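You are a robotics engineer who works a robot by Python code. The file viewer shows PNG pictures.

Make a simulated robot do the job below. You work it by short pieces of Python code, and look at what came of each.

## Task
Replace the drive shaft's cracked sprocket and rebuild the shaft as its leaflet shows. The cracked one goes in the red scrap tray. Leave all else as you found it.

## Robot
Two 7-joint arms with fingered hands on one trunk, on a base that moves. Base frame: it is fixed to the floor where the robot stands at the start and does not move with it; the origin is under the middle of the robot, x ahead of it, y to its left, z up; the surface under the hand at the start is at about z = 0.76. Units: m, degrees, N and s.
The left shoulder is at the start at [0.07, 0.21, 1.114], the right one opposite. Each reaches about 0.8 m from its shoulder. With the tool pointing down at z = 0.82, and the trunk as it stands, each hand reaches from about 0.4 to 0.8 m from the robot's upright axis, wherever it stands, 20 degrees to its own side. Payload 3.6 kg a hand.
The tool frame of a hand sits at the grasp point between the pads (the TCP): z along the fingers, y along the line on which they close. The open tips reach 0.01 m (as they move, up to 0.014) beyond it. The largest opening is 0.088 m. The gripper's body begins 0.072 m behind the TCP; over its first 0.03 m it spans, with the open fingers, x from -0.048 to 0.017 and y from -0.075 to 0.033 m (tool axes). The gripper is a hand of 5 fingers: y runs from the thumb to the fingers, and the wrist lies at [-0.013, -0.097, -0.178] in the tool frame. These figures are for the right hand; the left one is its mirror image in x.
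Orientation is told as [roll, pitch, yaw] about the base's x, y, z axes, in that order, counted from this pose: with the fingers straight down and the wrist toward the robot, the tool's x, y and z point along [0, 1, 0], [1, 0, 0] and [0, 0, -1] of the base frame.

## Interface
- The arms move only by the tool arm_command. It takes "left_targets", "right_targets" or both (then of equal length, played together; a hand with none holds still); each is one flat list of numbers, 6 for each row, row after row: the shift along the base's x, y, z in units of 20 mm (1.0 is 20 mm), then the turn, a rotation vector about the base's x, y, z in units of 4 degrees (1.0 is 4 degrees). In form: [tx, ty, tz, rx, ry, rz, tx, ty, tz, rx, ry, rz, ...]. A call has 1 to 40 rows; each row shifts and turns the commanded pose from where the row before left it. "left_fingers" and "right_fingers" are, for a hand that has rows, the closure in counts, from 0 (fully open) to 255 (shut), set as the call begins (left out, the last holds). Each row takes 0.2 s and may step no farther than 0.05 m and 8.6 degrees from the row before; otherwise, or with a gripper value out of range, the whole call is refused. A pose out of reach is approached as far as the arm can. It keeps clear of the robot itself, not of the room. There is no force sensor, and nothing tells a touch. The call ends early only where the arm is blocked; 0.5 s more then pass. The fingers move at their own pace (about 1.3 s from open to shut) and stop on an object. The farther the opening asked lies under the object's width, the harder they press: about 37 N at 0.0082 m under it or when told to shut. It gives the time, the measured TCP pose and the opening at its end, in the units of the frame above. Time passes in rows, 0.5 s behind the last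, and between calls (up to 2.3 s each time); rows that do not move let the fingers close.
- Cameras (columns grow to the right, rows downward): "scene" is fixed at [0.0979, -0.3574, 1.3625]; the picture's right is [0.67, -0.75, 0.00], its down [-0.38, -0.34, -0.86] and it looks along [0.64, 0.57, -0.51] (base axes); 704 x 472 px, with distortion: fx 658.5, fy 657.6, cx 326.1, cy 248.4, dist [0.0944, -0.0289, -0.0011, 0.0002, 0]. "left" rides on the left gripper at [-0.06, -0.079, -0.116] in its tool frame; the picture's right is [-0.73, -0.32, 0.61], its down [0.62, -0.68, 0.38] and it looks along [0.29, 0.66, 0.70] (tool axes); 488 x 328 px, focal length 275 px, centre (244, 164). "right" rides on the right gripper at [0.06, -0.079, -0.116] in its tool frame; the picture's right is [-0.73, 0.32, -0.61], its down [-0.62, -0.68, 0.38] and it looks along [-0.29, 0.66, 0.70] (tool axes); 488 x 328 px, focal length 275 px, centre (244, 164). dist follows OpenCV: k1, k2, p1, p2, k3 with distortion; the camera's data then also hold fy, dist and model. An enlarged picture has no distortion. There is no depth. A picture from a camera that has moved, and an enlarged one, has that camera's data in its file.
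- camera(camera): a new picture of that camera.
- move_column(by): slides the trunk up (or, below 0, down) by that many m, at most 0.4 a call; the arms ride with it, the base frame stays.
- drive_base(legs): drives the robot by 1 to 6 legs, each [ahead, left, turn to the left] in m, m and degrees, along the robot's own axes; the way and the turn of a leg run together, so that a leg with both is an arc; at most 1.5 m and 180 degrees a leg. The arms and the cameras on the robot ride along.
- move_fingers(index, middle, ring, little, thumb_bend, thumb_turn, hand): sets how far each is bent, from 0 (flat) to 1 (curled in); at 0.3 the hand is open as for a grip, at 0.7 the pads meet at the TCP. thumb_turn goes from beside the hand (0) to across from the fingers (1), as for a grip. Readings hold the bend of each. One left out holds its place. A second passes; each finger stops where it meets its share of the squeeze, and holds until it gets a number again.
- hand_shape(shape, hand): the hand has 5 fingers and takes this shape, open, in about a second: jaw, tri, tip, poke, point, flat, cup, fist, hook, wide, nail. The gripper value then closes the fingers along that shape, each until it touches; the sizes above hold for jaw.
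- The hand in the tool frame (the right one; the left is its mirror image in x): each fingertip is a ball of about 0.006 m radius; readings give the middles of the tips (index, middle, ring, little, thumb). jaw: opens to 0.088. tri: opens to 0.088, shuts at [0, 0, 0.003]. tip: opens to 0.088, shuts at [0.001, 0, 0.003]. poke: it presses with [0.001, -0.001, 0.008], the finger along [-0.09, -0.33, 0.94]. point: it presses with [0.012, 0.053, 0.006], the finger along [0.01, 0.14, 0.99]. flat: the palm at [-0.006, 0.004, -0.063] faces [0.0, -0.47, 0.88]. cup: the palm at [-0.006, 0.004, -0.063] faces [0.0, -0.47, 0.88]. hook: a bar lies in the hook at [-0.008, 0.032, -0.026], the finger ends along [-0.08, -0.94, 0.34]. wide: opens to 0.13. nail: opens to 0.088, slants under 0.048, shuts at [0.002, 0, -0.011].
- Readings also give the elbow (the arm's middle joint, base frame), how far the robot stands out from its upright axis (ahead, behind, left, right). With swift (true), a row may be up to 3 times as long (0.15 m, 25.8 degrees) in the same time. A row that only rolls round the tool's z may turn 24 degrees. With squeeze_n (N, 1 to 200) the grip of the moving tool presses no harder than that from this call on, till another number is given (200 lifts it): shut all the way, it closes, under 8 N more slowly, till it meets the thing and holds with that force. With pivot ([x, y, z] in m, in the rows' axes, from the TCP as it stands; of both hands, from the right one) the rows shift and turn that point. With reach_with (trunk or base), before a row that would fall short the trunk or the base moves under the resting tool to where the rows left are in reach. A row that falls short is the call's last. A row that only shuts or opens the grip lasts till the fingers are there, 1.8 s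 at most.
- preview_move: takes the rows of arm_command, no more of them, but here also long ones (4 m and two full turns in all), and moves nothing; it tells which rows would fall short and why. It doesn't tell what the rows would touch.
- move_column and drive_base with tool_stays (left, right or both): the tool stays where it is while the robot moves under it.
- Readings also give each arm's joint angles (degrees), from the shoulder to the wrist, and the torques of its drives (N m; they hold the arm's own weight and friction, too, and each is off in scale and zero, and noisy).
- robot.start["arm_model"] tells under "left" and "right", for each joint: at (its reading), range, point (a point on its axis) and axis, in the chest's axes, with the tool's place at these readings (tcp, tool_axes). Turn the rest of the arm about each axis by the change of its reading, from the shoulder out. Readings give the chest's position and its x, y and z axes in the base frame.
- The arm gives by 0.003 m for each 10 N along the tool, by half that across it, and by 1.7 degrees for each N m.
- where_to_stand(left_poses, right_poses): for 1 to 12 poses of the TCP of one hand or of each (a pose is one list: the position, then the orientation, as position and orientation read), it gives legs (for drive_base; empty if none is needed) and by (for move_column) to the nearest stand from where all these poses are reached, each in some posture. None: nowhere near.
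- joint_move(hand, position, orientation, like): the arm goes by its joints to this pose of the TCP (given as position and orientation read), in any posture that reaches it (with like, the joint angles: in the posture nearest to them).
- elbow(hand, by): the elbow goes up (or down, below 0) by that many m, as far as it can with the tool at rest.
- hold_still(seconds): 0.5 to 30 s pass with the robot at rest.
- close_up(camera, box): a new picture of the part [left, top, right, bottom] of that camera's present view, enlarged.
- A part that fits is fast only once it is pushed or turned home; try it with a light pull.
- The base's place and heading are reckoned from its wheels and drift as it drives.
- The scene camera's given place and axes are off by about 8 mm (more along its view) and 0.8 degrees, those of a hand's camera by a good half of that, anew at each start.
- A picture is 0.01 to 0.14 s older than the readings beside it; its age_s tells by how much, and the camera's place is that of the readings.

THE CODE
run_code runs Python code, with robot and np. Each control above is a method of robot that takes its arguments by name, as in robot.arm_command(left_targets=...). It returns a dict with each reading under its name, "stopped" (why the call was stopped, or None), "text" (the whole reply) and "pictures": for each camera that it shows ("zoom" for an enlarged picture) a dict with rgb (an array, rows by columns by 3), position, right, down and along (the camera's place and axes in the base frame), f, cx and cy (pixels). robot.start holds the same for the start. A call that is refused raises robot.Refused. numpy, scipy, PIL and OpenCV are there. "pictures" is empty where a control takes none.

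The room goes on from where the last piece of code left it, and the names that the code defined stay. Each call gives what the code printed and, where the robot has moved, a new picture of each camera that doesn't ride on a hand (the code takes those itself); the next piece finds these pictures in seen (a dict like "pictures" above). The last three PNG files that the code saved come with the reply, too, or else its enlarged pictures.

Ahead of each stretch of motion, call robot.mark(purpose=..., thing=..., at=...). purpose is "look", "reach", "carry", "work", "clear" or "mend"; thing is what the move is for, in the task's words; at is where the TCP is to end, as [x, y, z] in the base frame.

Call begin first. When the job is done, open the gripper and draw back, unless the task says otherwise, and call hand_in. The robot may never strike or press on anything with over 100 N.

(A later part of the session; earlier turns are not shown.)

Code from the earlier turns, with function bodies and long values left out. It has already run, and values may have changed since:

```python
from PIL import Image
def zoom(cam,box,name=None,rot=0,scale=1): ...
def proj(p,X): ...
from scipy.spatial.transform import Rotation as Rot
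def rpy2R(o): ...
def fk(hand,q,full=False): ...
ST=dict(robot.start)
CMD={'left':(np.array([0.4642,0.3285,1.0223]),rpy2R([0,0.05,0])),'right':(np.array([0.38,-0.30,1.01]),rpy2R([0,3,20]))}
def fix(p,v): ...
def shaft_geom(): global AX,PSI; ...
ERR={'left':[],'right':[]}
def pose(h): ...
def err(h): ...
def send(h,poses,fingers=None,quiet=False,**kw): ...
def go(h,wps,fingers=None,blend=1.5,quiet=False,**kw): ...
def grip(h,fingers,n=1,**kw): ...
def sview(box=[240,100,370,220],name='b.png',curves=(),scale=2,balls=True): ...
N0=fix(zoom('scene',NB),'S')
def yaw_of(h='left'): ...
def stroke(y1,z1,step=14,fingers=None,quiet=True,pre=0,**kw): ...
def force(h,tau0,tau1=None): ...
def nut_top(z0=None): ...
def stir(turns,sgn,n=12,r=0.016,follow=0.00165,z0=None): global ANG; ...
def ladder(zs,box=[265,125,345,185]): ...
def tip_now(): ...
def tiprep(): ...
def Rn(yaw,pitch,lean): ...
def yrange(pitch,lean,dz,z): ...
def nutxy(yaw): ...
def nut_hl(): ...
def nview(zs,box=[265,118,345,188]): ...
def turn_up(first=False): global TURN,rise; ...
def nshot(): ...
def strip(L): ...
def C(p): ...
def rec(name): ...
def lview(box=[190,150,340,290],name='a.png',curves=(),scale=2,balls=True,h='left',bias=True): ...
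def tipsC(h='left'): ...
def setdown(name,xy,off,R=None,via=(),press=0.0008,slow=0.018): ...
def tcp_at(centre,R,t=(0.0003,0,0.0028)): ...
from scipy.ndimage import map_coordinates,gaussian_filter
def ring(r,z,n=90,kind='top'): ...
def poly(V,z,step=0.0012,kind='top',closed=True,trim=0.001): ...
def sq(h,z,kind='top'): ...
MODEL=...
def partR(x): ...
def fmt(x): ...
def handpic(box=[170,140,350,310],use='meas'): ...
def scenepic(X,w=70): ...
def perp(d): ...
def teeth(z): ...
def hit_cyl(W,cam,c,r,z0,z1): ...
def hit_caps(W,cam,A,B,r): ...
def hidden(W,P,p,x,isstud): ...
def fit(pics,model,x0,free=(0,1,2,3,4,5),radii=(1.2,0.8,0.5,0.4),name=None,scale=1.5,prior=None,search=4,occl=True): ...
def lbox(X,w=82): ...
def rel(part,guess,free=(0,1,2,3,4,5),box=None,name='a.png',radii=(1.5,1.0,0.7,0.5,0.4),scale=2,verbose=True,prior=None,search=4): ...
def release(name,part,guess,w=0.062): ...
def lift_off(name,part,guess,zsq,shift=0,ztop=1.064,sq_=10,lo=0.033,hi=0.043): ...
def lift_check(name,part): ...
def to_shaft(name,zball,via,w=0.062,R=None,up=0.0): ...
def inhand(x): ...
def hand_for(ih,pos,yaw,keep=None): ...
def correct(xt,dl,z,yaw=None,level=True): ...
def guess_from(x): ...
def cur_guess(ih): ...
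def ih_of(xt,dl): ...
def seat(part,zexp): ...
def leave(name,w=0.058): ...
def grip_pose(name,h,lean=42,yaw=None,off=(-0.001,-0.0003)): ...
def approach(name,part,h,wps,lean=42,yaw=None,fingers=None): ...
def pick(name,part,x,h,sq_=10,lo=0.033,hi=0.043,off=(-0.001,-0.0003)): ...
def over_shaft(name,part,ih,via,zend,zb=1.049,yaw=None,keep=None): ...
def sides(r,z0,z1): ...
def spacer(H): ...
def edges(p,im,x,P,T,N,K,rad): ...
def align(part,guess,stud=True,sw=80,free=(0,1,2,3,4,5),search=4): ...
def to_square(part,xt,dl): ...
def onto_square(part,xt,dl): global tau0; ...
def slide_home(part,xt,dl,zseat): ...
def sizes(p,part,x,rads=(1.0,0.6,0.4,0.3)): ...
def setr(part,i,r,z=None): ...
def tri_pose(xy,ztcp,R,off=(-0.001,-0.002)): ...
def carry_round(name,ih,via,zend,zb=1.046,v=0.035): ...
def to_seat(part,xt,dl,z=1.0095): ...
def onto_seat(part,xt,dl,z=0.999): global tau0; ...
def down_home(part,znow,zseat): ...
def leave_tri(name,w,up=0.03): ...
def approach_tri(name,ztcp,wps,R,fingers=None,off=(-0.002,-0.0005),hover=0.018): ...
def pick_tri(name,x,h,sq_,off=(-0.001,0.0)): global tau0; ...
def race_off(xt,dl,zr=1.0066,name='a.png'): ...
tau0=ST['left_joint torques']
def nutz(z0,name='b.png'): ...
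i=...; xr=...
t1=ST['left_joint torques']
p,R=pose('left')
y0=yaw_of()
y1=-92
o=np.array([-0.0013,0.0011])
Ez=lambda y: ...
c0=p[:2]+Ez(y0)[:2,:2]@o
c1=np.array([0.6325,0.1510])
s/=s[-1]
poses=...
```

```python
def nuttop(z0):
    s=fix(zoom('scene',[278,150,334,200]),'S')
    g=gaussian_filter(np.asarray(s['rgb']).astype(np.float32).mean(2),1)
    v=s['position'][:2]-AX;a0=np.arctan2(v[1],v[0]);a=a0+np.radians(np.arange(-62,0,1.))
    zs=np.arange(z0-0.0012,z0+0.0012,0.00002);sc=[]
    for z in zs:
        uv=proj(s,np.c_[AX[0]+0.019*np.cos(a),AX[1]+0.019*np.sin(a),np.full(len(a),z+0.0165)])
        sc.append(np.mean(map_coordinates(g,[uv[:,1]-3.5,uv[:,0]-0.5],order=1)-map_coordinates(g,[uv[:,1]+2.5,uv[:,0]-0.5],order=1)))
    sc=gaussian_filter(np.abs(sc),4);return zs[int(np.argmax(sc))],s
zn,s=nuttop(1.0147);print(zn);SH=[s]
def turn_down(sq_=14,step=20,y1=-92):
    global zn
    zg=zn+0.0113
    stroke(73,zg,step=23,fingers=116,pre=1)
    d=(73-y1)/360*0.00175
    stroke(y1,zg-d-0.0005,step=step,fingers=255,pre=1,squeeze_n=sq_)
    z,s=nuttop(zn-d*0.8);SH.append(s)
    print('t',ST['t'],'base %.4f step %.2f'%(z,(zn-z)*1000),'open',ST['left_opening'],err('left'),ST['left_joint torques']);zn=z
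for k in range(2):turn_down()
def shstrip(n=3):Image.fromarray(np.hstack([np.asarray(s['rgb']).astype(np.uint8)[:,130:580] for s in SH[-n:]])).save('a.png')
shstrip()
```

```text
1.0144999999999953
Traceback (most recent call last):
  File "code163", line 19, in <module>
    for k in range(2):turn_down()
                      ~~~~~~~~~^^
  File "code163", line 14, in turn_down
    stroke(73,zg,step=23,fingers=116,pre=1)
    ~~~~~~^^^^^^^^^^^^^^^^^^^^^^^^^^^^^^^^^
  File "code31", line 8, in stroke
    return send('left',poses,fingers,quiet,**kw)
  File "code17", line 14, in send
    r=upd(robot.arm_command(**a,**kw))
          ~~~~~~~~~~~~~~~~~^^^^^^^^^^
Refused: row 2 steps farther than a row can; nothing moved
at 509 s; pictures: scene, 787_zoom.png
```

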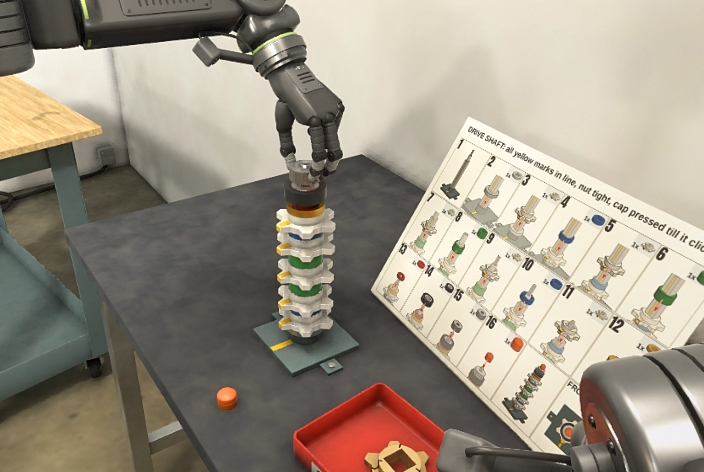

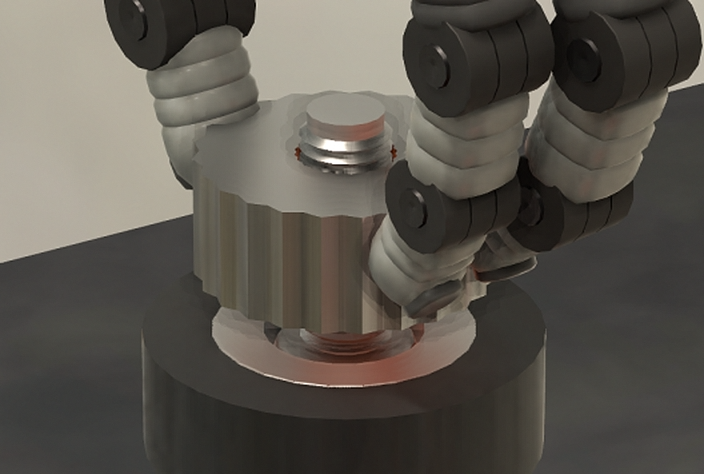

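```python
def stroke(y1,z1,step=14,fingers=None,quiet=True,pre=0,**kw):
    p,R=pose('left');y0=yaw_of();n=int(np.ceil(abs(y1-y0)/step))+1
    s=np.r_[0.5,np.ones(n-2),0.5];s=np.cumsum(s)/s.sum();P=np.r_[nutxy(y1),z1]
    poses=[(p,R)]*pre+[(p+(P-p)*t,rpy2R([0,0,y0+(y1-y0)*t])) for t in s]
    return send('left',poses,fingers,quiet,**kw)
for k in range(2):turn_down()
def shstrip(n=3):Image.fromarray(np.hstack([np.asarray(s['rgb']).astype(np.uint8)[:,130:580] for s in SH[-n:]])).save('a.png')
shstrip()
```

```text
t 516.1 base 1.0137 step 0.78 open 0.0271 (array([-1.089 , -2.8187,  1.8021]), array([-0.3034, -0.0892, -0.0997])) [16.29, 2.12, 4.06, -0.88, -0.33, -0.11, -0.17]
t 523.5 base 1.0130 step 0.76 open 0.028 (array([-3.389 , -1.3187,  1.8838]), array([-0.1929,  0.2069, -0.0003])) [17.07, 1.74, 4.06, -1.58, -0.44, 0.96, -0.3]
at 524 s; pictures: scene, a.png
```

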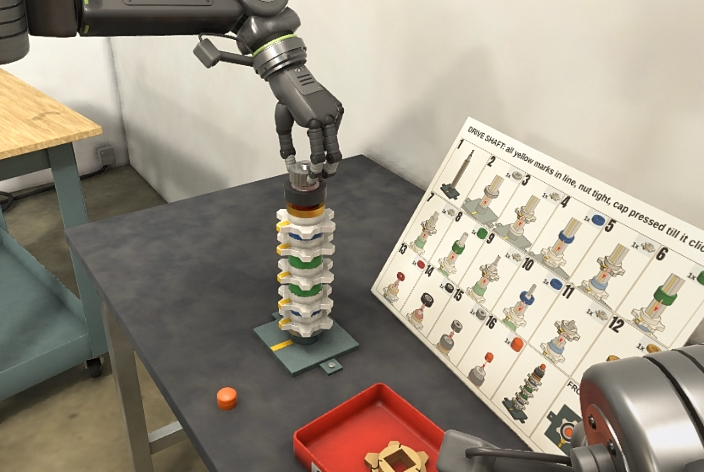

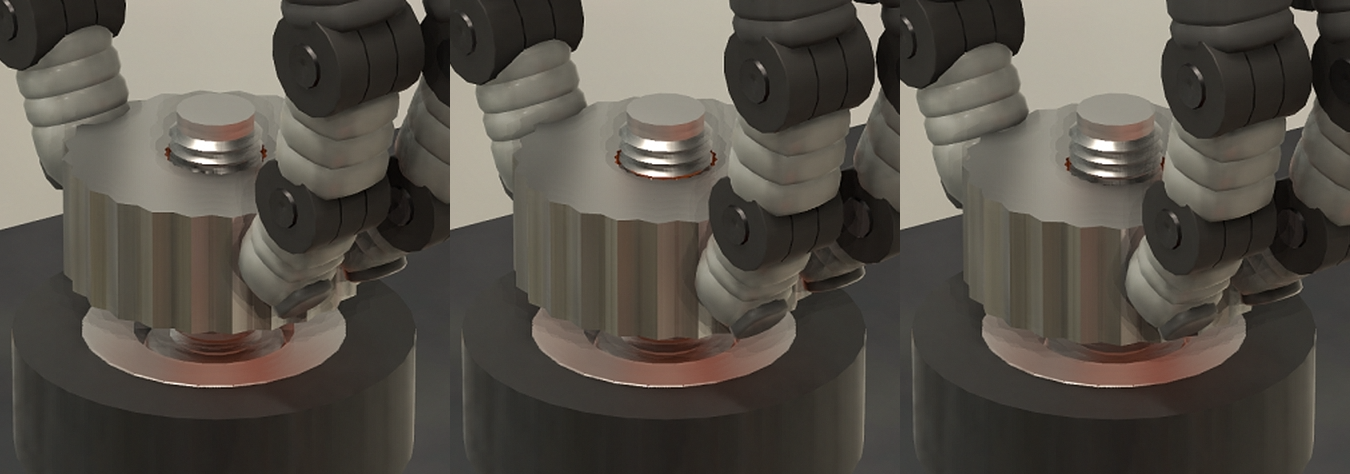

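```python
def nuttop_in(s,z0):
    g=gaussian_filter(np.asarray(s['rgb']).astype(np.float32).mean(2),1)
    v=s['position'][:2]-AX;a0=np.arctan2(v[1],v[0]);a=a0+np.radians(np.arange(-62,0,1.))
    zs=np.arange(z0-0.0012,z0+0.0012,0.00002);sc=[]
    for z in zs:
        uv=proj(s,np.c_[AX[0]+0.019*np.cos(a),AX[1]+0.019*np.sin(a),np.full(len(a),z+0.0165)])
        sc.append(np.mean(map_coordinates(g,[uv[:,1]-3.5,uv[:,0]-0.5],order=1)-map_coordinates(g,[uv[:,1]+2.5,uv[:,0]-0.5],order=1)))
    return zs[int(np.argmax(gaussian_filter(np.abs(sc),4)))]
ZTIGHT=nuttop_in(N0,1.0079);print('tight',ZTIGHT)
for k in range(5):
    z0=zn;turn_down()
    if not 0.0005<z0-zn<0.0011:break
shstrip()
```

```text
tight 1.0078199999999948
t 530.7 base 1.0121 step 0.82 open 0.0286 (array([-4.089 , -2.9187,  1.3454]), array([-0.0966,  0.1033,  0.1999])) [17.56, 2.17, 4.43, -1.82, -0.54, 0.96, -0.31]
t 537.7 base 1.0114 step 0.78 open 0.0272 (array([-2.289 , -2.9187,  2.9671]), array([-0.0999,  0.0037, -0.2   ])) [16.83, 1.7, 3.7, -1.0, -0.41, 0.24, -0.21]
t 545.0 base 1.0106 step 0.78 open 0.0261 (array([-3.689 ,  0.0813,  3.5488]), array([-0.0999,  0.0036, -0.1   ])) [17.77, 1.77, 4.9, -1.58, -0.43, 1.48, -0.38]
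t 552.1 base 1.0098 step 0.78 open 0.0278 (array([-1.989 , -1.6187,  3.8304]), array([-0.0999,  0.0034,  0.1   ])) [17.1, 1.9, 4.64, -0.94, -0.21, 0.02, -0.16]
OFF t: 559.5
left_position: [0.6284, 0.1494, 1.0248]
left_orientation: [0.2, -0.3, -91.9]
left_opening: 0.0257
left_shape: tri
left_bend: [0.57, 0.57, 1.0, 1.0, 0.57, 1.0]
left_fingertips: [[-0.0077, 0.0195, 0.0041], [0.008, 0.0199, 0.0042], [0.0214, -0.0042, -0.0554], [0.0308, -0.0042, -0.0589], [-0.0002, -0.0209, 0.0017]]
left_joint angles: [89.4, 25.7, -95.4, 45.2, 130.0, -75.8, -78.8]
left_joint torques: [17.08, 1.75, 4.57, -1.67, -0.39, 1.07, -0.32]
left_elbow: [0.3593, 0.317, 1.2208]
right_position: [0.3783, -0.3026, 1.0104]
right_orientation: [0.0, 3.0, 20.0]
right_opening: 0.0877
right_shape: jaw
right_bend: [0.3, 0.3, 0.3, 0.3, 0.3, 0.97]
right_fingertips: [[0.0051, 0.0488, 0.0027], [-0.0086, 0.0497, 0.0034], [-0.0221, 0.0493, -0.0001], [-0.0357, 0.0485, -0.0163], [0.0001, -0.0495, 0.0014]]
right_joint angles: [111.7, 96.6, -118.8, 138.5, -112.2, 56.0, -152.3]
right_joint torques: [3.79, -2.68, 5.91, 0.33, -0.15, -0.47, -0.02]
right_elbow: [0.0649, -0.5151, 1.211]
left joints allow a turn about the tool's z of: [0.0, -170.0]
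trunk travel left (down, up): [-0.766, 0.174]
robot x, y, heading: [-0.0028, 0.0015, 0.1]
stands out: [0.688, 0.267, 0.378, 0.588]
chest position: [0.001, -0.0013, 1.2293]
chest axes: [[1.0, 0.0003, -0.0012], [-0.0003, 1.0, 0.0014], [0.0012, -0.0014, 1.0]]
left t 559.5 cmd [0.6327 0.1515 1.0198] [  0.   0. -92.] err mm [-4.3 -2.1  5. ] deg [-0.3 -0.2  0.1] open 0.0257 q [89.4, 25.7, -95.4, 45.2, 130.0, -75.8, -78.8] chest z 1.2293 stopped None
Traceback (most recent call last):
  File "code165", line 11, in <module>
    z0=zn;turn_down()
          ~~~~~~~~~^^
  File "code163", line 16, in turn_down
    stroke(y1,zg-d-0.0005,step=step,fingers=255,pre=1,squeeze_n=sq_)
    ~~~~~~^^^^^^^^^^^^^^^^^^^^^^^^^^^^^^^^^^^^^^^^^^^^^^^^^^^^^^^^^^
  File "code164", line 5, in stroke
    return send('left',poses,fingers,quiet,**kw)
  File "code17", line 18, in send
    if np.linalg.norm(e)>6 or np.linalg.norm(w)>3:print('OFF',r['text']);show(h);raise RuntimeError('off')
                                                                                 ^^^^^^^^^^^^^^^^^^^^^^^^^
RuntimeError: off
at 560 s; pictures: scene, 802_zoom.png, 805_zoom.png, 808_zoom.png
```

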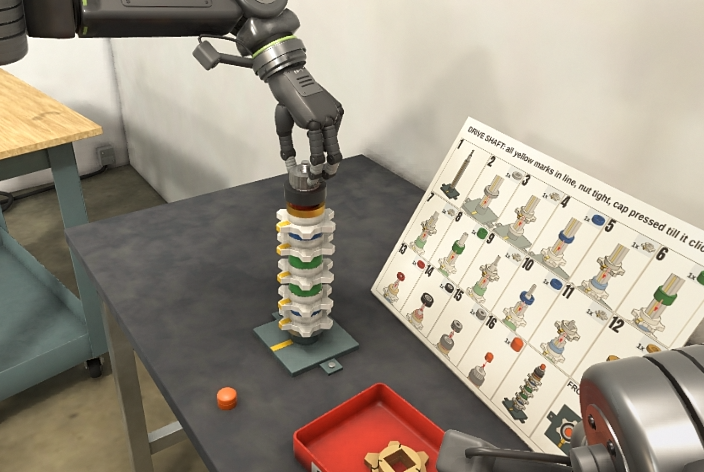

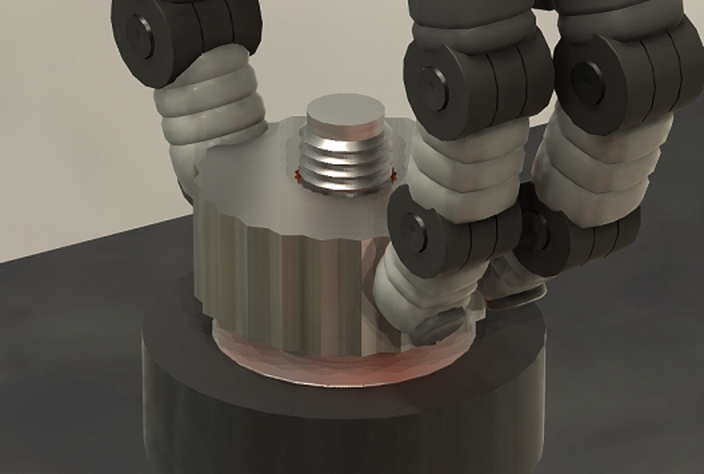

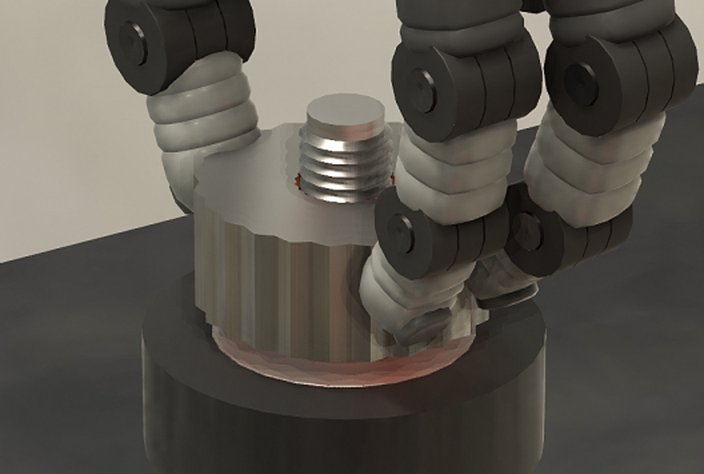

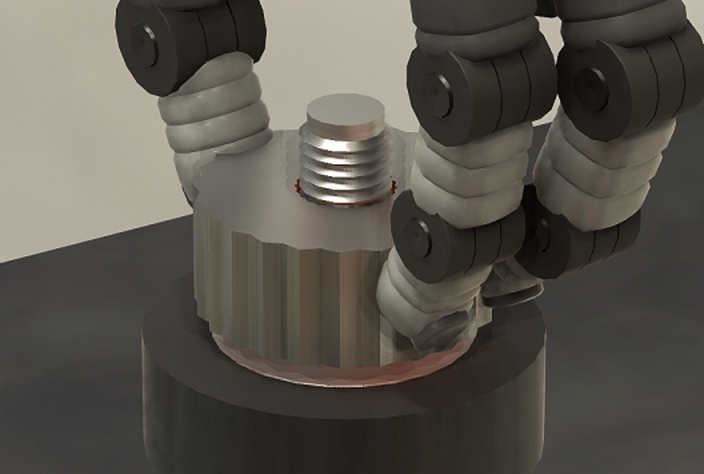

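```python
print(np.array(ERR['left'][-18:]).round(1))
zn,s=nuttop(1.009);SH.append(s);print(zn)
r=robot.preview_move(left_targets=[0,0,0,0,0,0]);print(r['text'])
print(tipsC())
sview([265,110,355,210],scale=1.5);
```

```text
[[-2.5 -1.5  0.  -0.2  0.2  0.2]
 [-3.1 -0.6 -0.1 -0.3  0.4  0.3]
 [-2.2  0.2  0.2 -0.2  0.2  0.2]
 [-2.2 -0.   1.9 -0.3  0.3  0.4]
 [-2.5 -0.1  2.7 -0.2 -0.1  0.3]
 [-2.  -1.   0.7  0.2 -0.2 -0.1]
 [-1.1 -2.8  1.8 -0.3 -0.1 -0.1]
 [-2.3 -0.6  2.9 -0.1  0.  -0.1]
 [-3.4 -1.3  1.9 -0.2  0.2 -0. ]
 [-2.3 -0.5  1.6 -0.1 -0.1  0. ]
 [-4.1 -2.9  1.3 -0.1  0.1  0.2]
 [-1.1 -0.6  3.1  0.1 -0.   0.1]
 [-2.3 -2.9  3.  -0.1  0.  -0.2]
 [-2.  -0.7  3.7  0.1  0.2  0.1]
 [-3.7  0.1  3.5 -0.1  0.  -0.1]
 [-2.8 -0.3  3.5  0.   0.1 -0.1]
 [-2.  -1.6  3.8 -0.1  0.   0.1]
 [-2.2 -1.   3.1  0.1 -0.  -0.1]]
1.0090199999999943
every row is in reach
left fingertips at the last pose, as now bent (base frame): [[0.622, 0.132, 1.02], [0.638, 0.131, 1.02], [0.652, 0.154, 1.079], [0.662, 0.154, 1.083], [0.631, 0.172, 1.022]]
[[0.6218 0.1325 1.0158]
 [0.6375 0.1316 1.0157]
 [0.6517 0.1552 1.0753]
 [0.6611 0.1548 1.0788]
 [0.6307 0.1726 1.0182]]
at 560 s; pictures: scene, b.png
```

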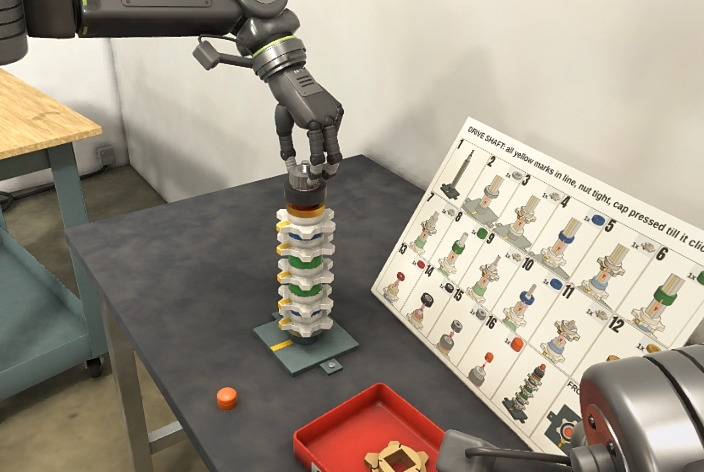

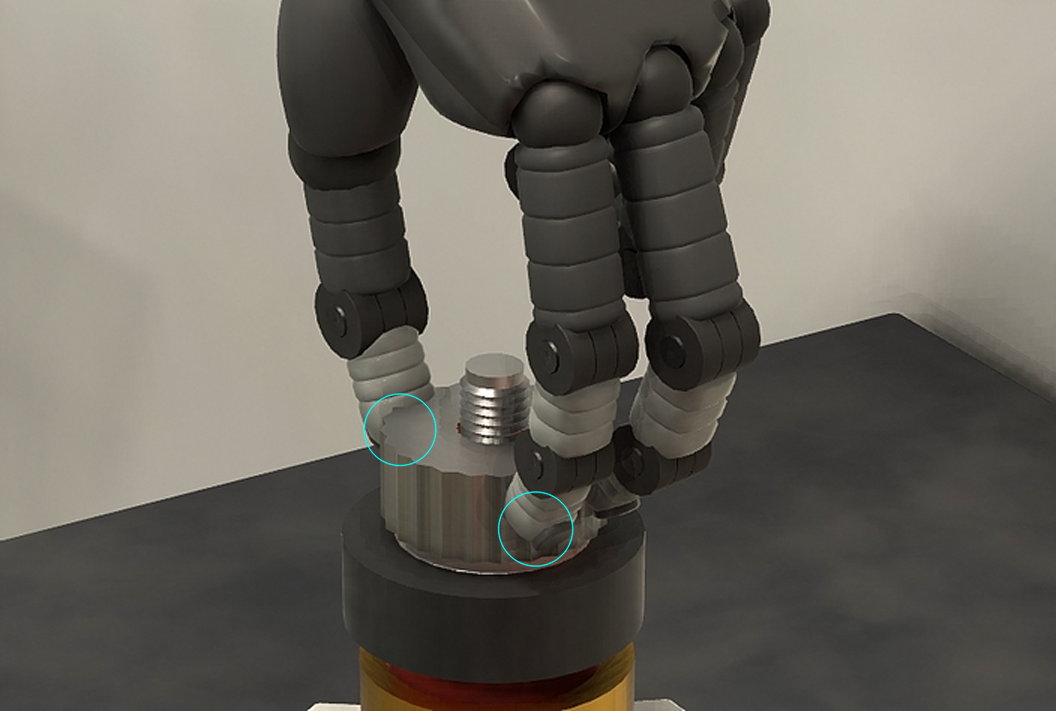

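```python
import re
def resync():
    t=robot.preview_move(left_targets=[0,0,0,0,0,0])['text'];T=np.array(eval(t[t.index('[['):t.index(']]')+2]))
    d=(T-tipsC()).mean(0);print('robot cmd - mine mm',(d*1000).round(1));return d
d=resync();p,R=pose('left');CMD['left']=(p+[0,0,d[2]],R)
zg=zn+0.0118
stroke(73,zg,step=23,fingers=116,pre=1);resync();print(err('left'))
stroke(-92,zg-0.0008,step=20,fingers=255,pre=1,squeeze_n=14);resync()
z,s=nuttop(zn-0.0007);SH.append(s);print(z,zn-z,err('left'),ST['left_joint torques']);zn=z
shstrip(2)
```

```text
robot cmd - mine mm [ 0.4 -0.7  4.1]
robot cmd - mine mm [ 0.7 -0.9  0.2]
(array([-1.489 , -0.5187,  0.18  ]), array([ 0.2205,  0.037 , -0.0998]))
robot cmd - mine mm [ 0.6 -0.7 -0.1]
1.0082399999999891 0.0007800000000051099 (array([-1.189 , -2.4187,  0.08  ]), array([-0.007 , -0.1999, -0.    ])) [17.2, 2.49, 4.37, -1.34, -0.27, -0.01, -0.17]
at 567 s; pictures: scene, a.png
```

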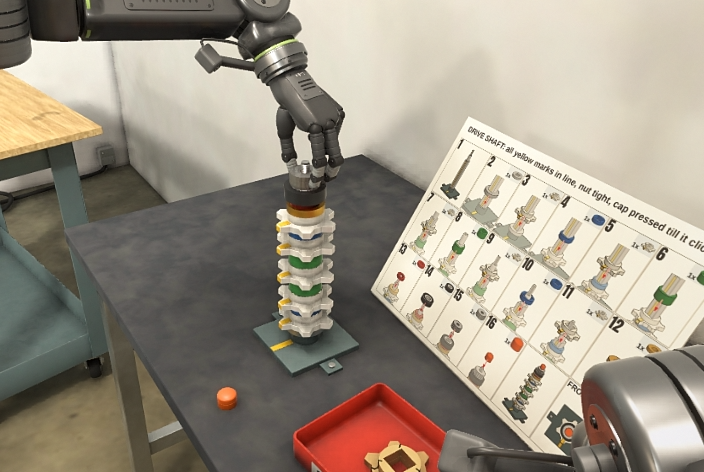

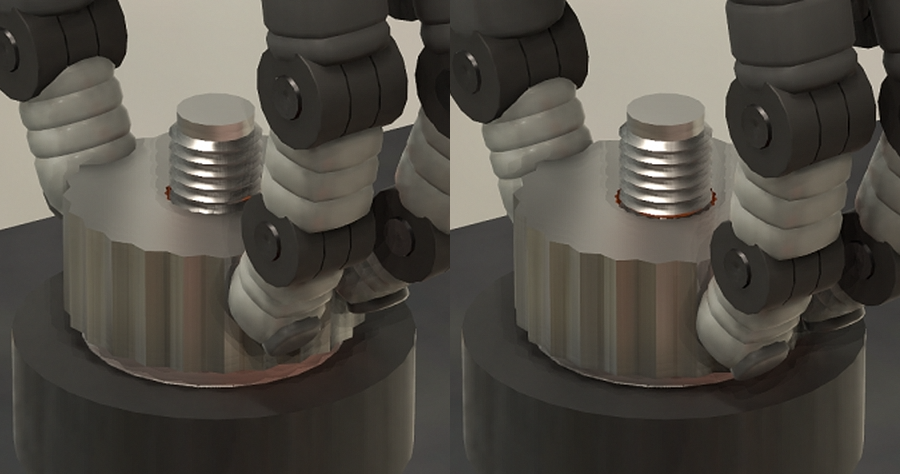

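```python
def wrench(tau0,h='left'):
    q=ST[h+'_joint angles'];p,R,pts,axs=fk(h,q,True)
    J=np.c_[np.cross(axs,p-pts),axs[:,2]];d=np.array(ST[h+'_joint torques'])-np.array(tau0);w=np.array([1,1,1,1.3,3,3,5.])
    return np.linalg.lstsq(J*w[:,None],d*w,rcond=None)[0].round(2)
HP=[]
def nlook():
    global zn
    z,s=nuttop(zn-0.0002);SH.append(s);zn=z
    q=lview(lbox([*AX,1.02],150),name=None);HP.append(q)
    print('yaw',round(yaw_of(),1),'base %.5f'%z,'open',ST['left_opening'],'err',*[e.round(1) for e in err('left')],ST['left_joint torques'],np.array(ST['left_fingertips'])[[0,1,4],:2].ravel())
zg=zn+0.0118
stroke(73,zg,step=23,fingers=116,pre=1)
stroke(5,zg-0.0003,step=14,fingers=255,pre=2,squeeze_n=28);nlook()
stroke(-12,zg-0.0004,step=6);nlook()
def hstrip(n=3):
    a=np.hstack([np.asarray(s['rgb']).astype(np.uint8)[:,108:596] for s in SH[-n:]]);b=np.hstack([np.asarray(q['rgb']).astype(np.uint8) for q in HP[-n:]])
    Image.fromarray(np.vstack([a,b])).save('a.png')
hstrip(2)
```

```text
yaw 5.0 base 1.00808 open 0.0219 err [-1.9 -2.5 -1.8] [ 0.  -0.2 -0.1] [14.78, 1.57, 4.9, -1.98, -0.85, -0.57, -0.27] [-0.0088  0.0168  0.0092  0.0184 -0.0037 -0.0219]
yaw -12.0 base 1.00794 open 0.0217 err [-2.2 -2.7 -1.8] [0.  0.  0.2] [15.9, 1.16, 5.14, -2.52, -0.75, -0.11, -0.43] [-0.0094  0.0181  0.0082  0.0179 -0.0037 -0.0219]
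at 575 s; pictures: scene, a.png
```

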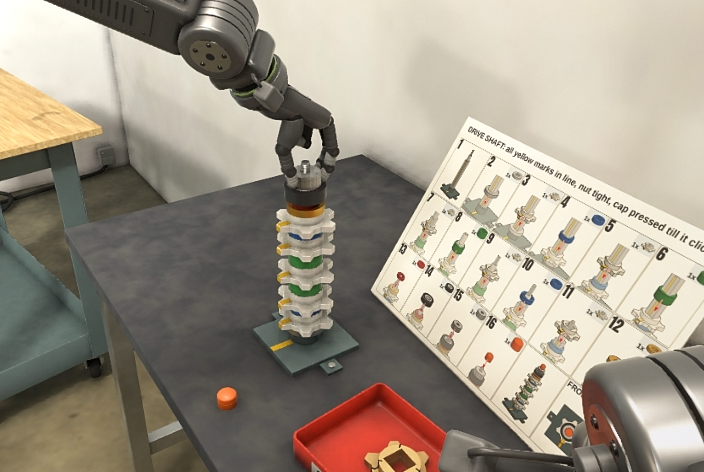

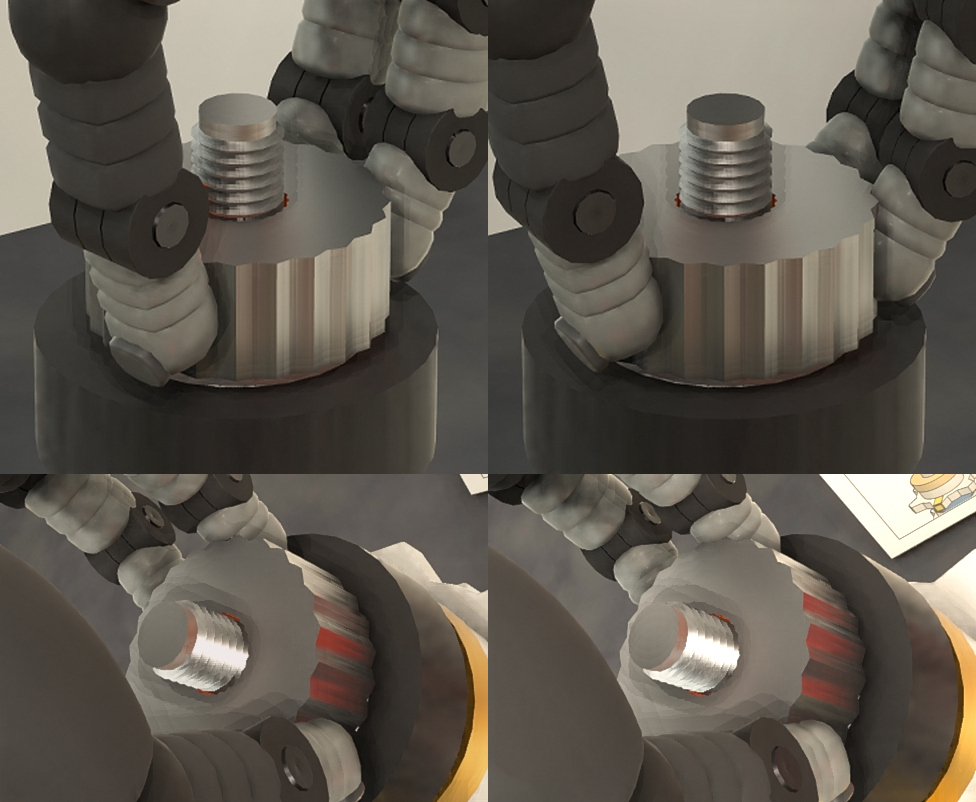

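```python
stroke(-32,zg-0.0004,step=6);nlook();hstrip(3)
```

```text
yaw -32.0 base 1.00784 open 0.0211 err [-1.9 -2.4 -1.7] [ 0.1 -0.3  0.9] [14.65, 1.77, 5.21, -2.36, -0.81, 0.02, -0.67] [-0.0091  0.0164  0.0082  0.0179 -0.0075 -0.0211]
at 576 s; pictures: scene, a.png
```

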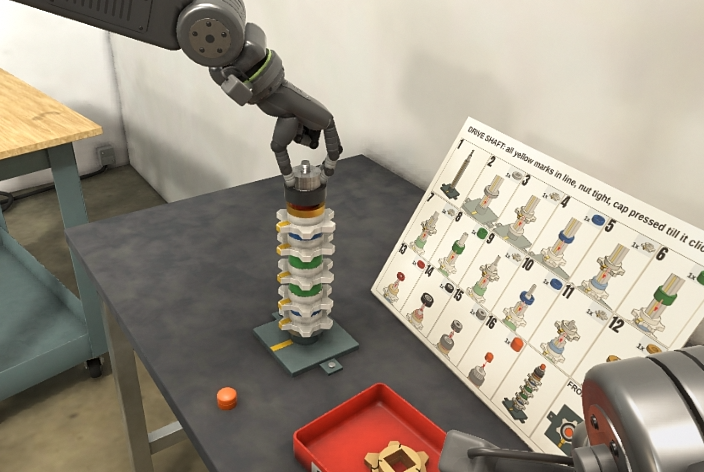

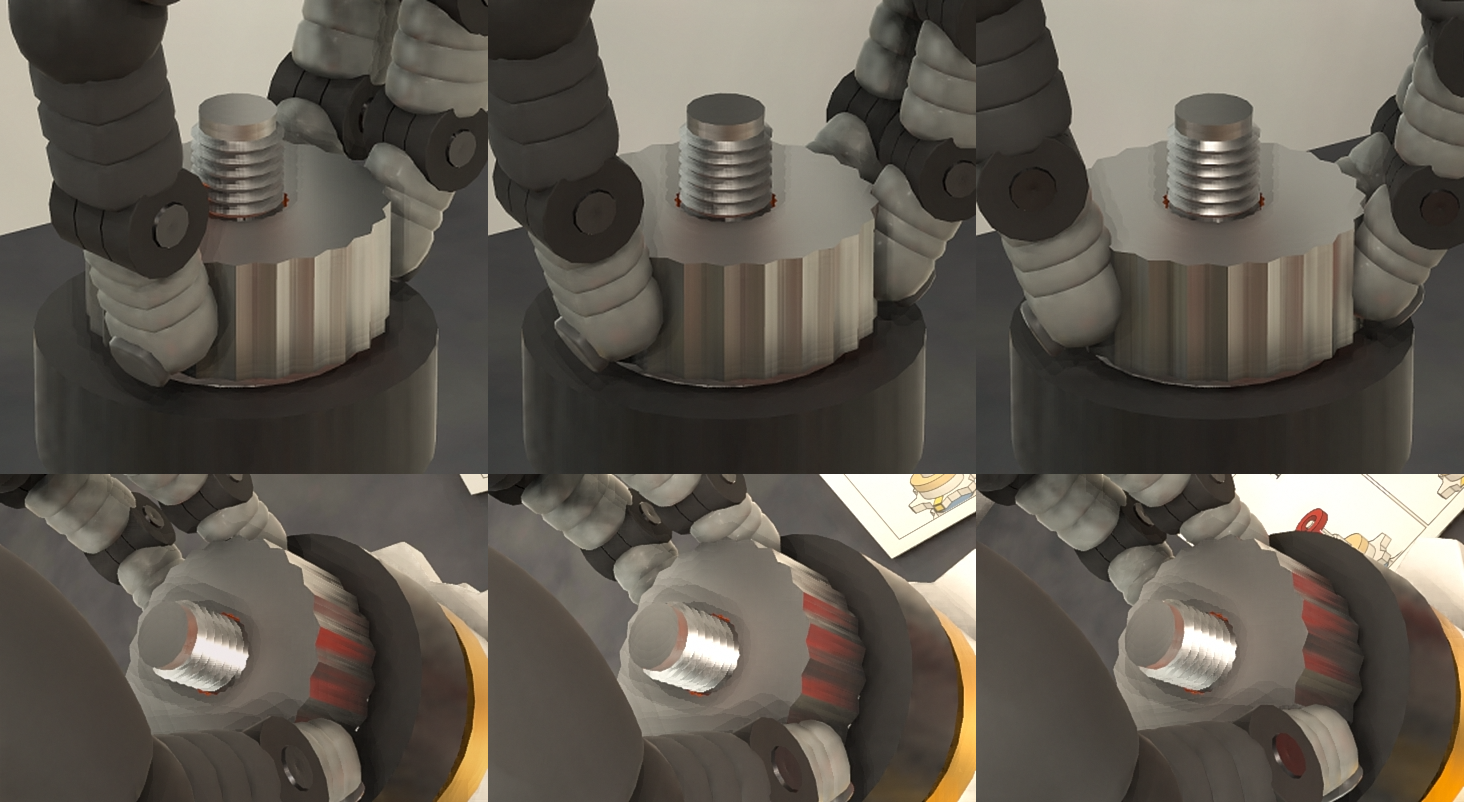

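```python
def unwrap(s,z,arange=(-75,75)):
    g=np.asarray(s['rgb']).astype(np.float32)
    v=s['position'][:2]-AX;a0=np.arctan2(v[1],v[0]);a=a0+np.radians(np.arange(*arange,0.125));r=np.arange(0.0165,0.0215,0.00004)
    X=np.stack([0.631+r[:,None]*np.cos(a),0.1505+r[:,None]*np.sin(a),np.full((len(r),len(a)),z+0.0165)],-1)
    uv=proj(s,X.reshape(-1,3)).reshape(len(r),len(a),2)
    im=np.stack([map_coordinates(g[...,c],[uv[...,1]-0.5,uv[...,0]-0.5],order=3) for c in range(3)],-1)
    im=np.clip((im-30)*1.6,0,255).astype(np.uint8)
    for k in range(0,im.shape[1],120):im[:12,k]=(0,255,0)
    return im
Image.fromarray(np.vstack([unwrap(N0,1.0078)]+[unwrap(s,z) for s,z in zip(SH[-3:],(1.00808,1.00794,1.00784))])).save('a.png')
```

```text
at 576 s; pictures: a.png
```

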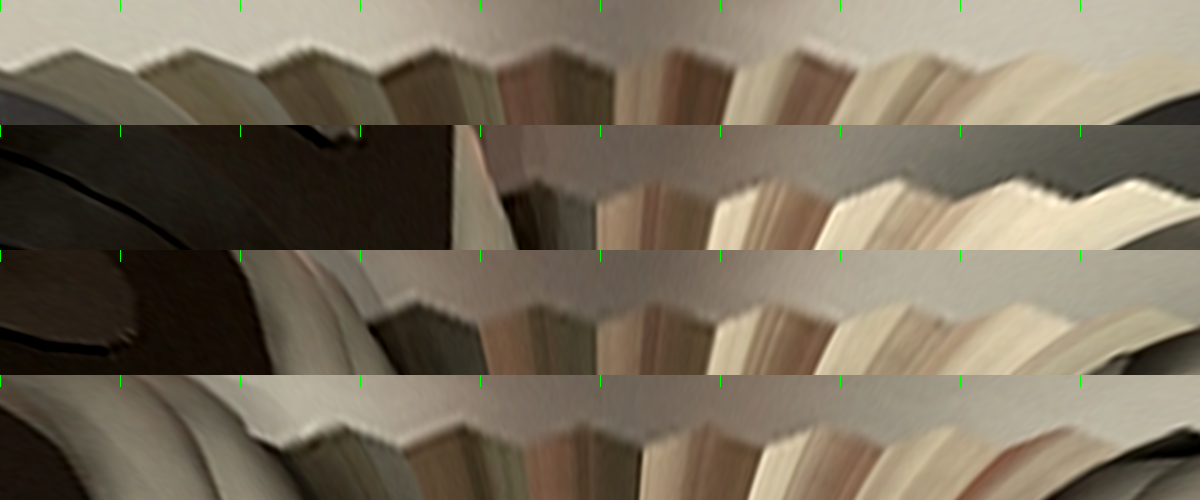

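```python
stroke(-44,zg-0.0004,step=4,fingers=255,squeeze_n=36);nlook();hstrip(2)
Image.fromarray(np.vstack([unwrap(N0,1.0078)]+[unwrap(s,1.00783) for s in SH[-2:]])).save('b.png')
```

```text
OFF t: 577.5
left_position: [0.6281, 0.1455, 1.0194]
left_orientation: [0.0, -0.1, -43.7]
left_opening: 0.0203
left_shape: tri
left_bend: [0.61, 0.57, 1.0, 1.0, 0.58, 0.98]
left_fingertips: [[-0.0082, 0.0156, 0.0033], [0.0108, 0.0197, 0.004], [0.0209, -0.0035, -0.0548], [0.0308, -0.0042, -0.0584], [-0.0071, -0.0167, 0.0024]]
left_joint angles: [100.5, 38.4, -112.7, 80.1, 106.1, -38.8, -7.9]
left_joint torques: [18.59, 5.7, 5.37, -7.19, -2.94, 0.9, -0.52]
left_elbow: [0.3282, 0.3801, 1.2641]
right_position: [0.3785, -0.3039, 1.0104]
right_orientation: [0.1, 2.9, 20.0]
right_opening: 0.0877
right_shape: jaw
right_bend: [0.3, 0.3, 0.3, 0.3, 0.3, 0.97]
right_fingertips: [[0.0051, 0.0488, 0.0027], [-0.0086, 0.0497, 0.0034], [-0.0221, 0.0493, -0.0001], [-0.0357, 0.0485, -0.0163], [0.0001, -0.0495, 0.0014]]
right_joint angles: [112.5, 96.7, -119.2, 138.5, -111.9, 56.4, -152.5]
right_joint torques: [3.56, -3.4, 5.75, 0.3, -0.24, -0.44, 0.04]
right_elbow: [0.0685, -0.517, 1.211]
left joints allow a turn about the tool's z of: [50.0, -120.0]
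trunk travel left (down, up): [-0.766, 0.174]
robot x, y, heading: [-0.0029, 0.0013, 0.1]
stands out: [0.676, 0.267, 0.452, 0.589]
chest position: [0.0, -0.0039, 1.2274]
chest axes: [[1.0, -0.0005, -0.0006], [0.0005, 1.0, 0.0027], [0.0006, -0.0027, 1.0]]
left t 577.5 cmd [0.6327 0.1515 1.0196] [  0.   0. -44.] err mm [-4.6 -6.  -0.2] deg [-0.1 -0.1  0.3] open 0.0203 q [100.5, 38.4, -112.7, 80.1, 106.1, -38.8, -7.9] chest z 1.2274 stopped None
Traceback (most recent call last):
  File "code171", line 1, in <module>
    stroke(-44,zg-0.0004,step=4,fingers=255,squeeze_n=36);nlook();hstrip(2)
    ~~~~~~^^^^^^^^^^^^^^^^^^^^^^^^^^^^^^^^^^^^^^^^^^^^^^^
  File "code164", line 5, in stroke
    return send('left',poses,fingers,quiet,**kw)
  File "code17", line 18, in send
    if np.linalg.norm(e)>6 or np.linalg.norm(w)>3:print('OFF',r['text']);show(h);raise RuntimeError('off')
                                                                                 ^^^^^^^^^^^^^^^^^^^^^^^^^
RuntimeError: off
at 577 s; pictures: scene
```

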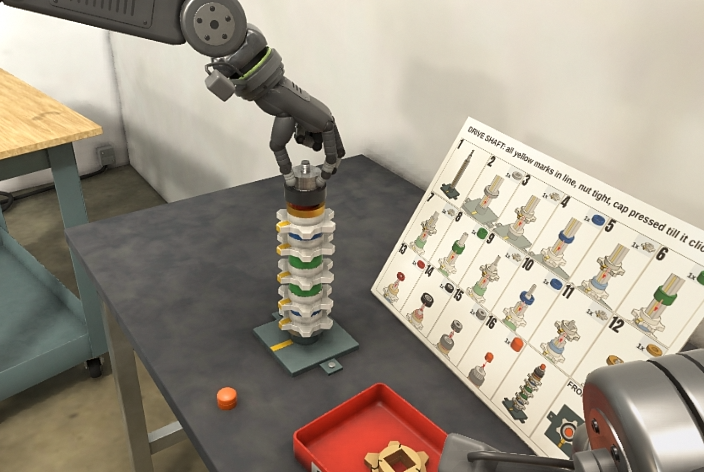

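```python
nlook();hstrip(2)
Image.fromarray(np.vstack([unwrap(N0,1.0078)]+[unwrap(s,1.00783) for s in SH[-2:]])).save('b.png')
print(wrench([14.65, 1.77, 5.21, -2.36, -0.81, 0.02, -0.2]));resync()
```

```text
yaw -44.0 base 1.00786 open 0.0203 err [-4.6 -6.  -0.2] [-0.1 -0.1  0.3] [18.59, 5.7, 5.37, -7.19, -2.94, 0.9, -0.52] [-0.0082  0.0156  0.0108  0.0197 -0.0071 -0.0167]
[10.05  7.48  2.51 -0.12]
robot cmd - mine mm [ 0.7 -0.6 -0.4]
at 577 s; pictures: scene, a.png, b.png
```

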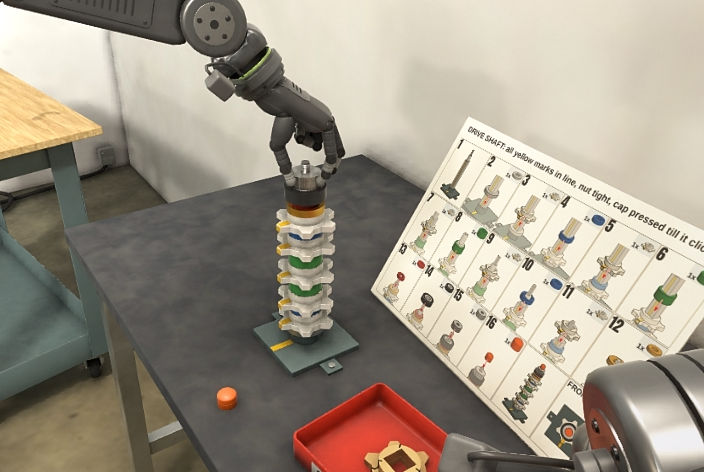

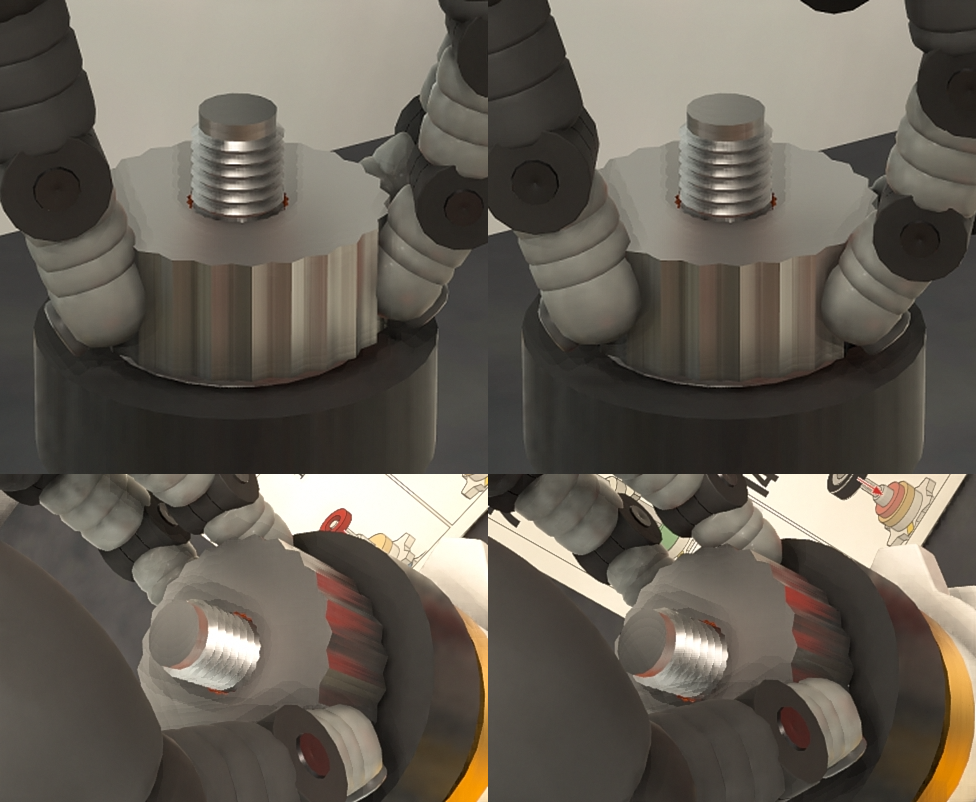

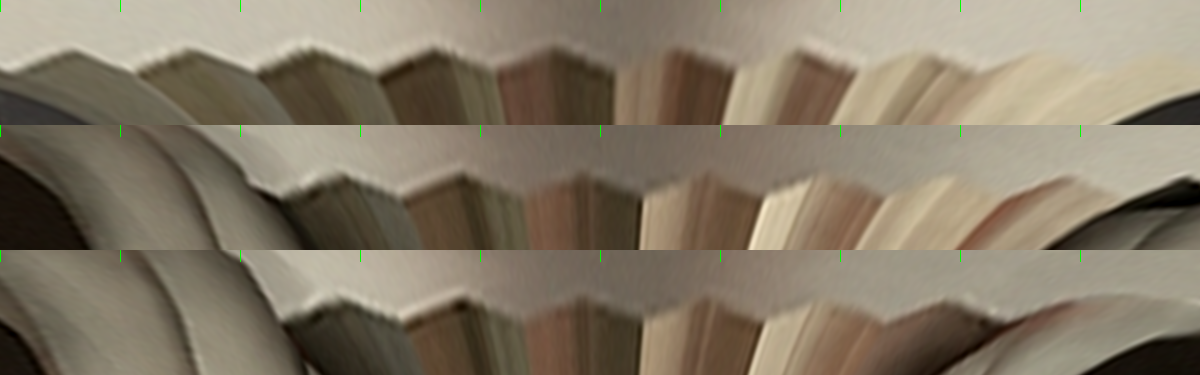

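```python
p,R=pose('left');zg=1.0206
stroke(0,zg,step=15,fingers=116,pre=1)
tf=ST['left_joint torques']
grip('left',255,squeeze_n=36,n=2);nlook();print(wrench(tf))
stroke(-14,zg,step=4);nlook();print(wrench(tf));hstrip(3)
Image.fromarray(np.vstack([unwrap(N0,1.0078)]+[unwrap(s,1.00783) for s in SH[-3:]])).save('b.png')
```

```text
left t 581.9 cmd [0.6327 0.1515 1.0206] [0. 0. 0.] err mm [-2.1 -0.4 -0.8] deg [ 0.2 -0.  -0.1] open 0.0257 q [108.1, 32.5, -123.1, 90.0, 68.4, -48.4, 70.6] chest z 1.2326 stopped None
yaw 0.0 base 1.00794 open 0.0257 err [-2.1 -0.4 -0.8] [ 0.2 -0.  -0.1] [15.51, -1.46, 6.34, -1.58, -0.5, 0.31, -0.07] [-0.0066  0.019   0.0088  0.0184  0.0003 -0.0216]
[ 0.95 -0.26  1.19 -0.08]
yaw -14.0 base 1.00788 open 0.0231 err [-0.7  1.8  0.2] [ 0.2 -0.1  0.5] [14.96, -2.87, 7.78, -0.17, -0.36, 1.32, -0.19] [-0.0067  0.0202  0.0097  0.0157 -0.0072 -0.0206]
[ 2.08 -4.27  0.37 -0.39]
at 584 s; pictures: scene, a.png, b.png
```

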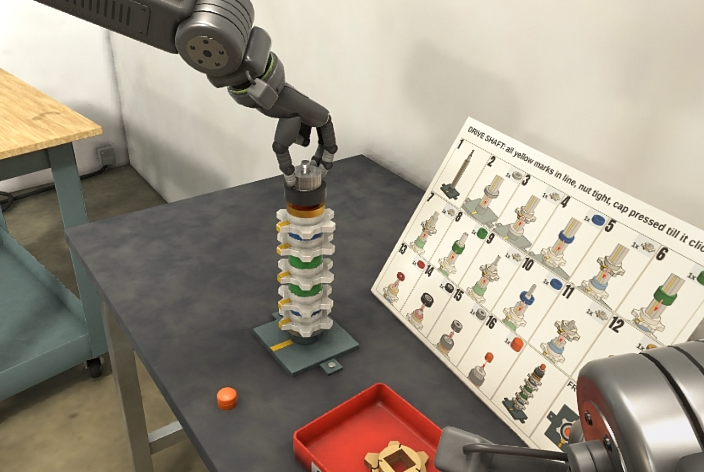

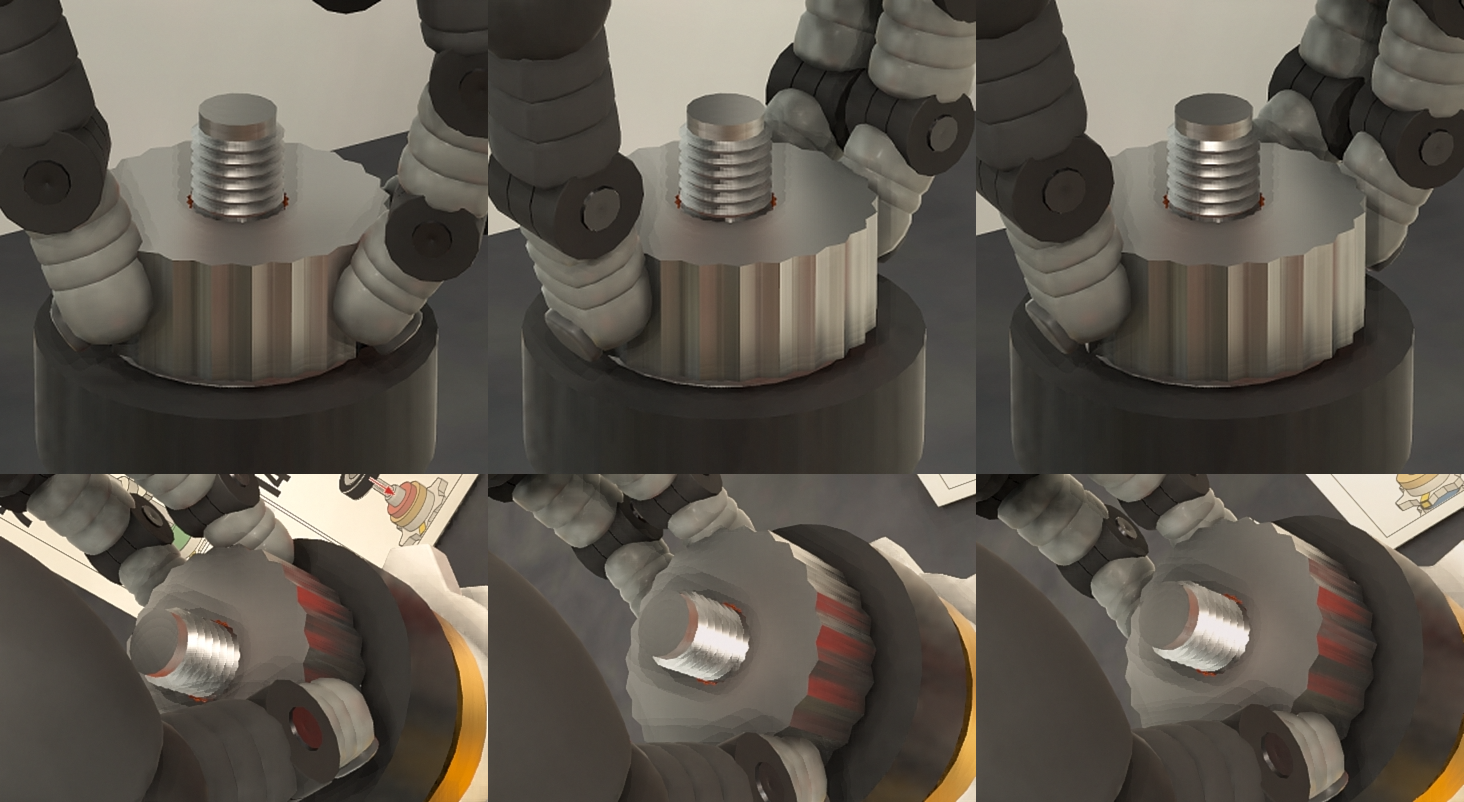

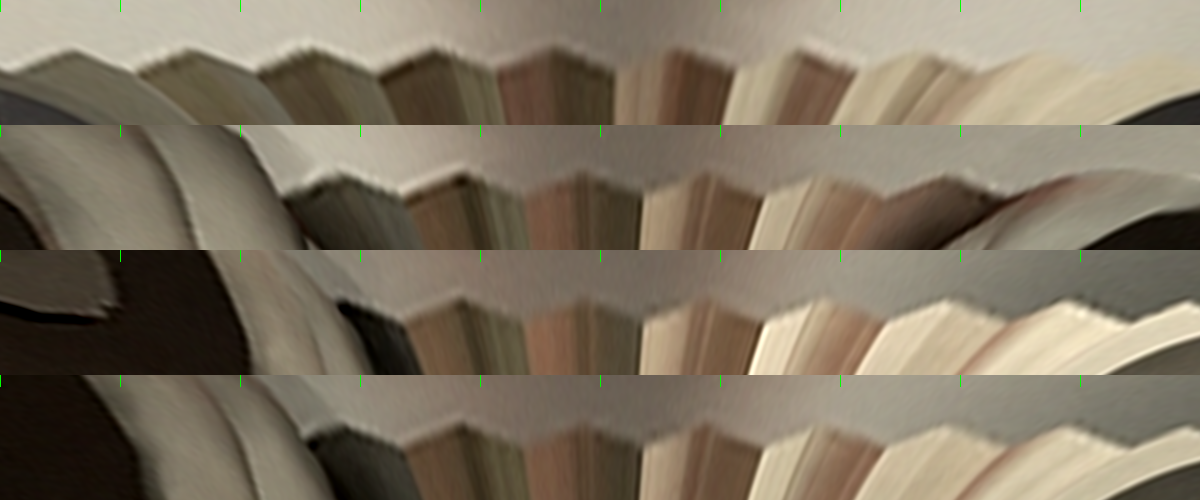

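```python
stroke(-23,zg,step=3);nlook();print(wrench(tf));hstrip(2)
Image.fromarray(np.vstack([unwrap(N0,1.0078)]+[unwrap(s,1.00783) for s in SH[-2:]])).save('b.png')
```

```text
yaw -23.0 base 1.00784 open 0.0231 err [-0.5  3.   0.2] [ 0.3 -0.1  1.3] [14.51, -4.25, 8.41, 1.2, 0.2, 1.87, -0.45] [-0.0058  0.0209  0.0107  0.0138 -0.0067 -0.0212]
[ 0.99 -7.11  0.25 -0.75]
at 585 s; pictures: scene, a.png, b.png
```

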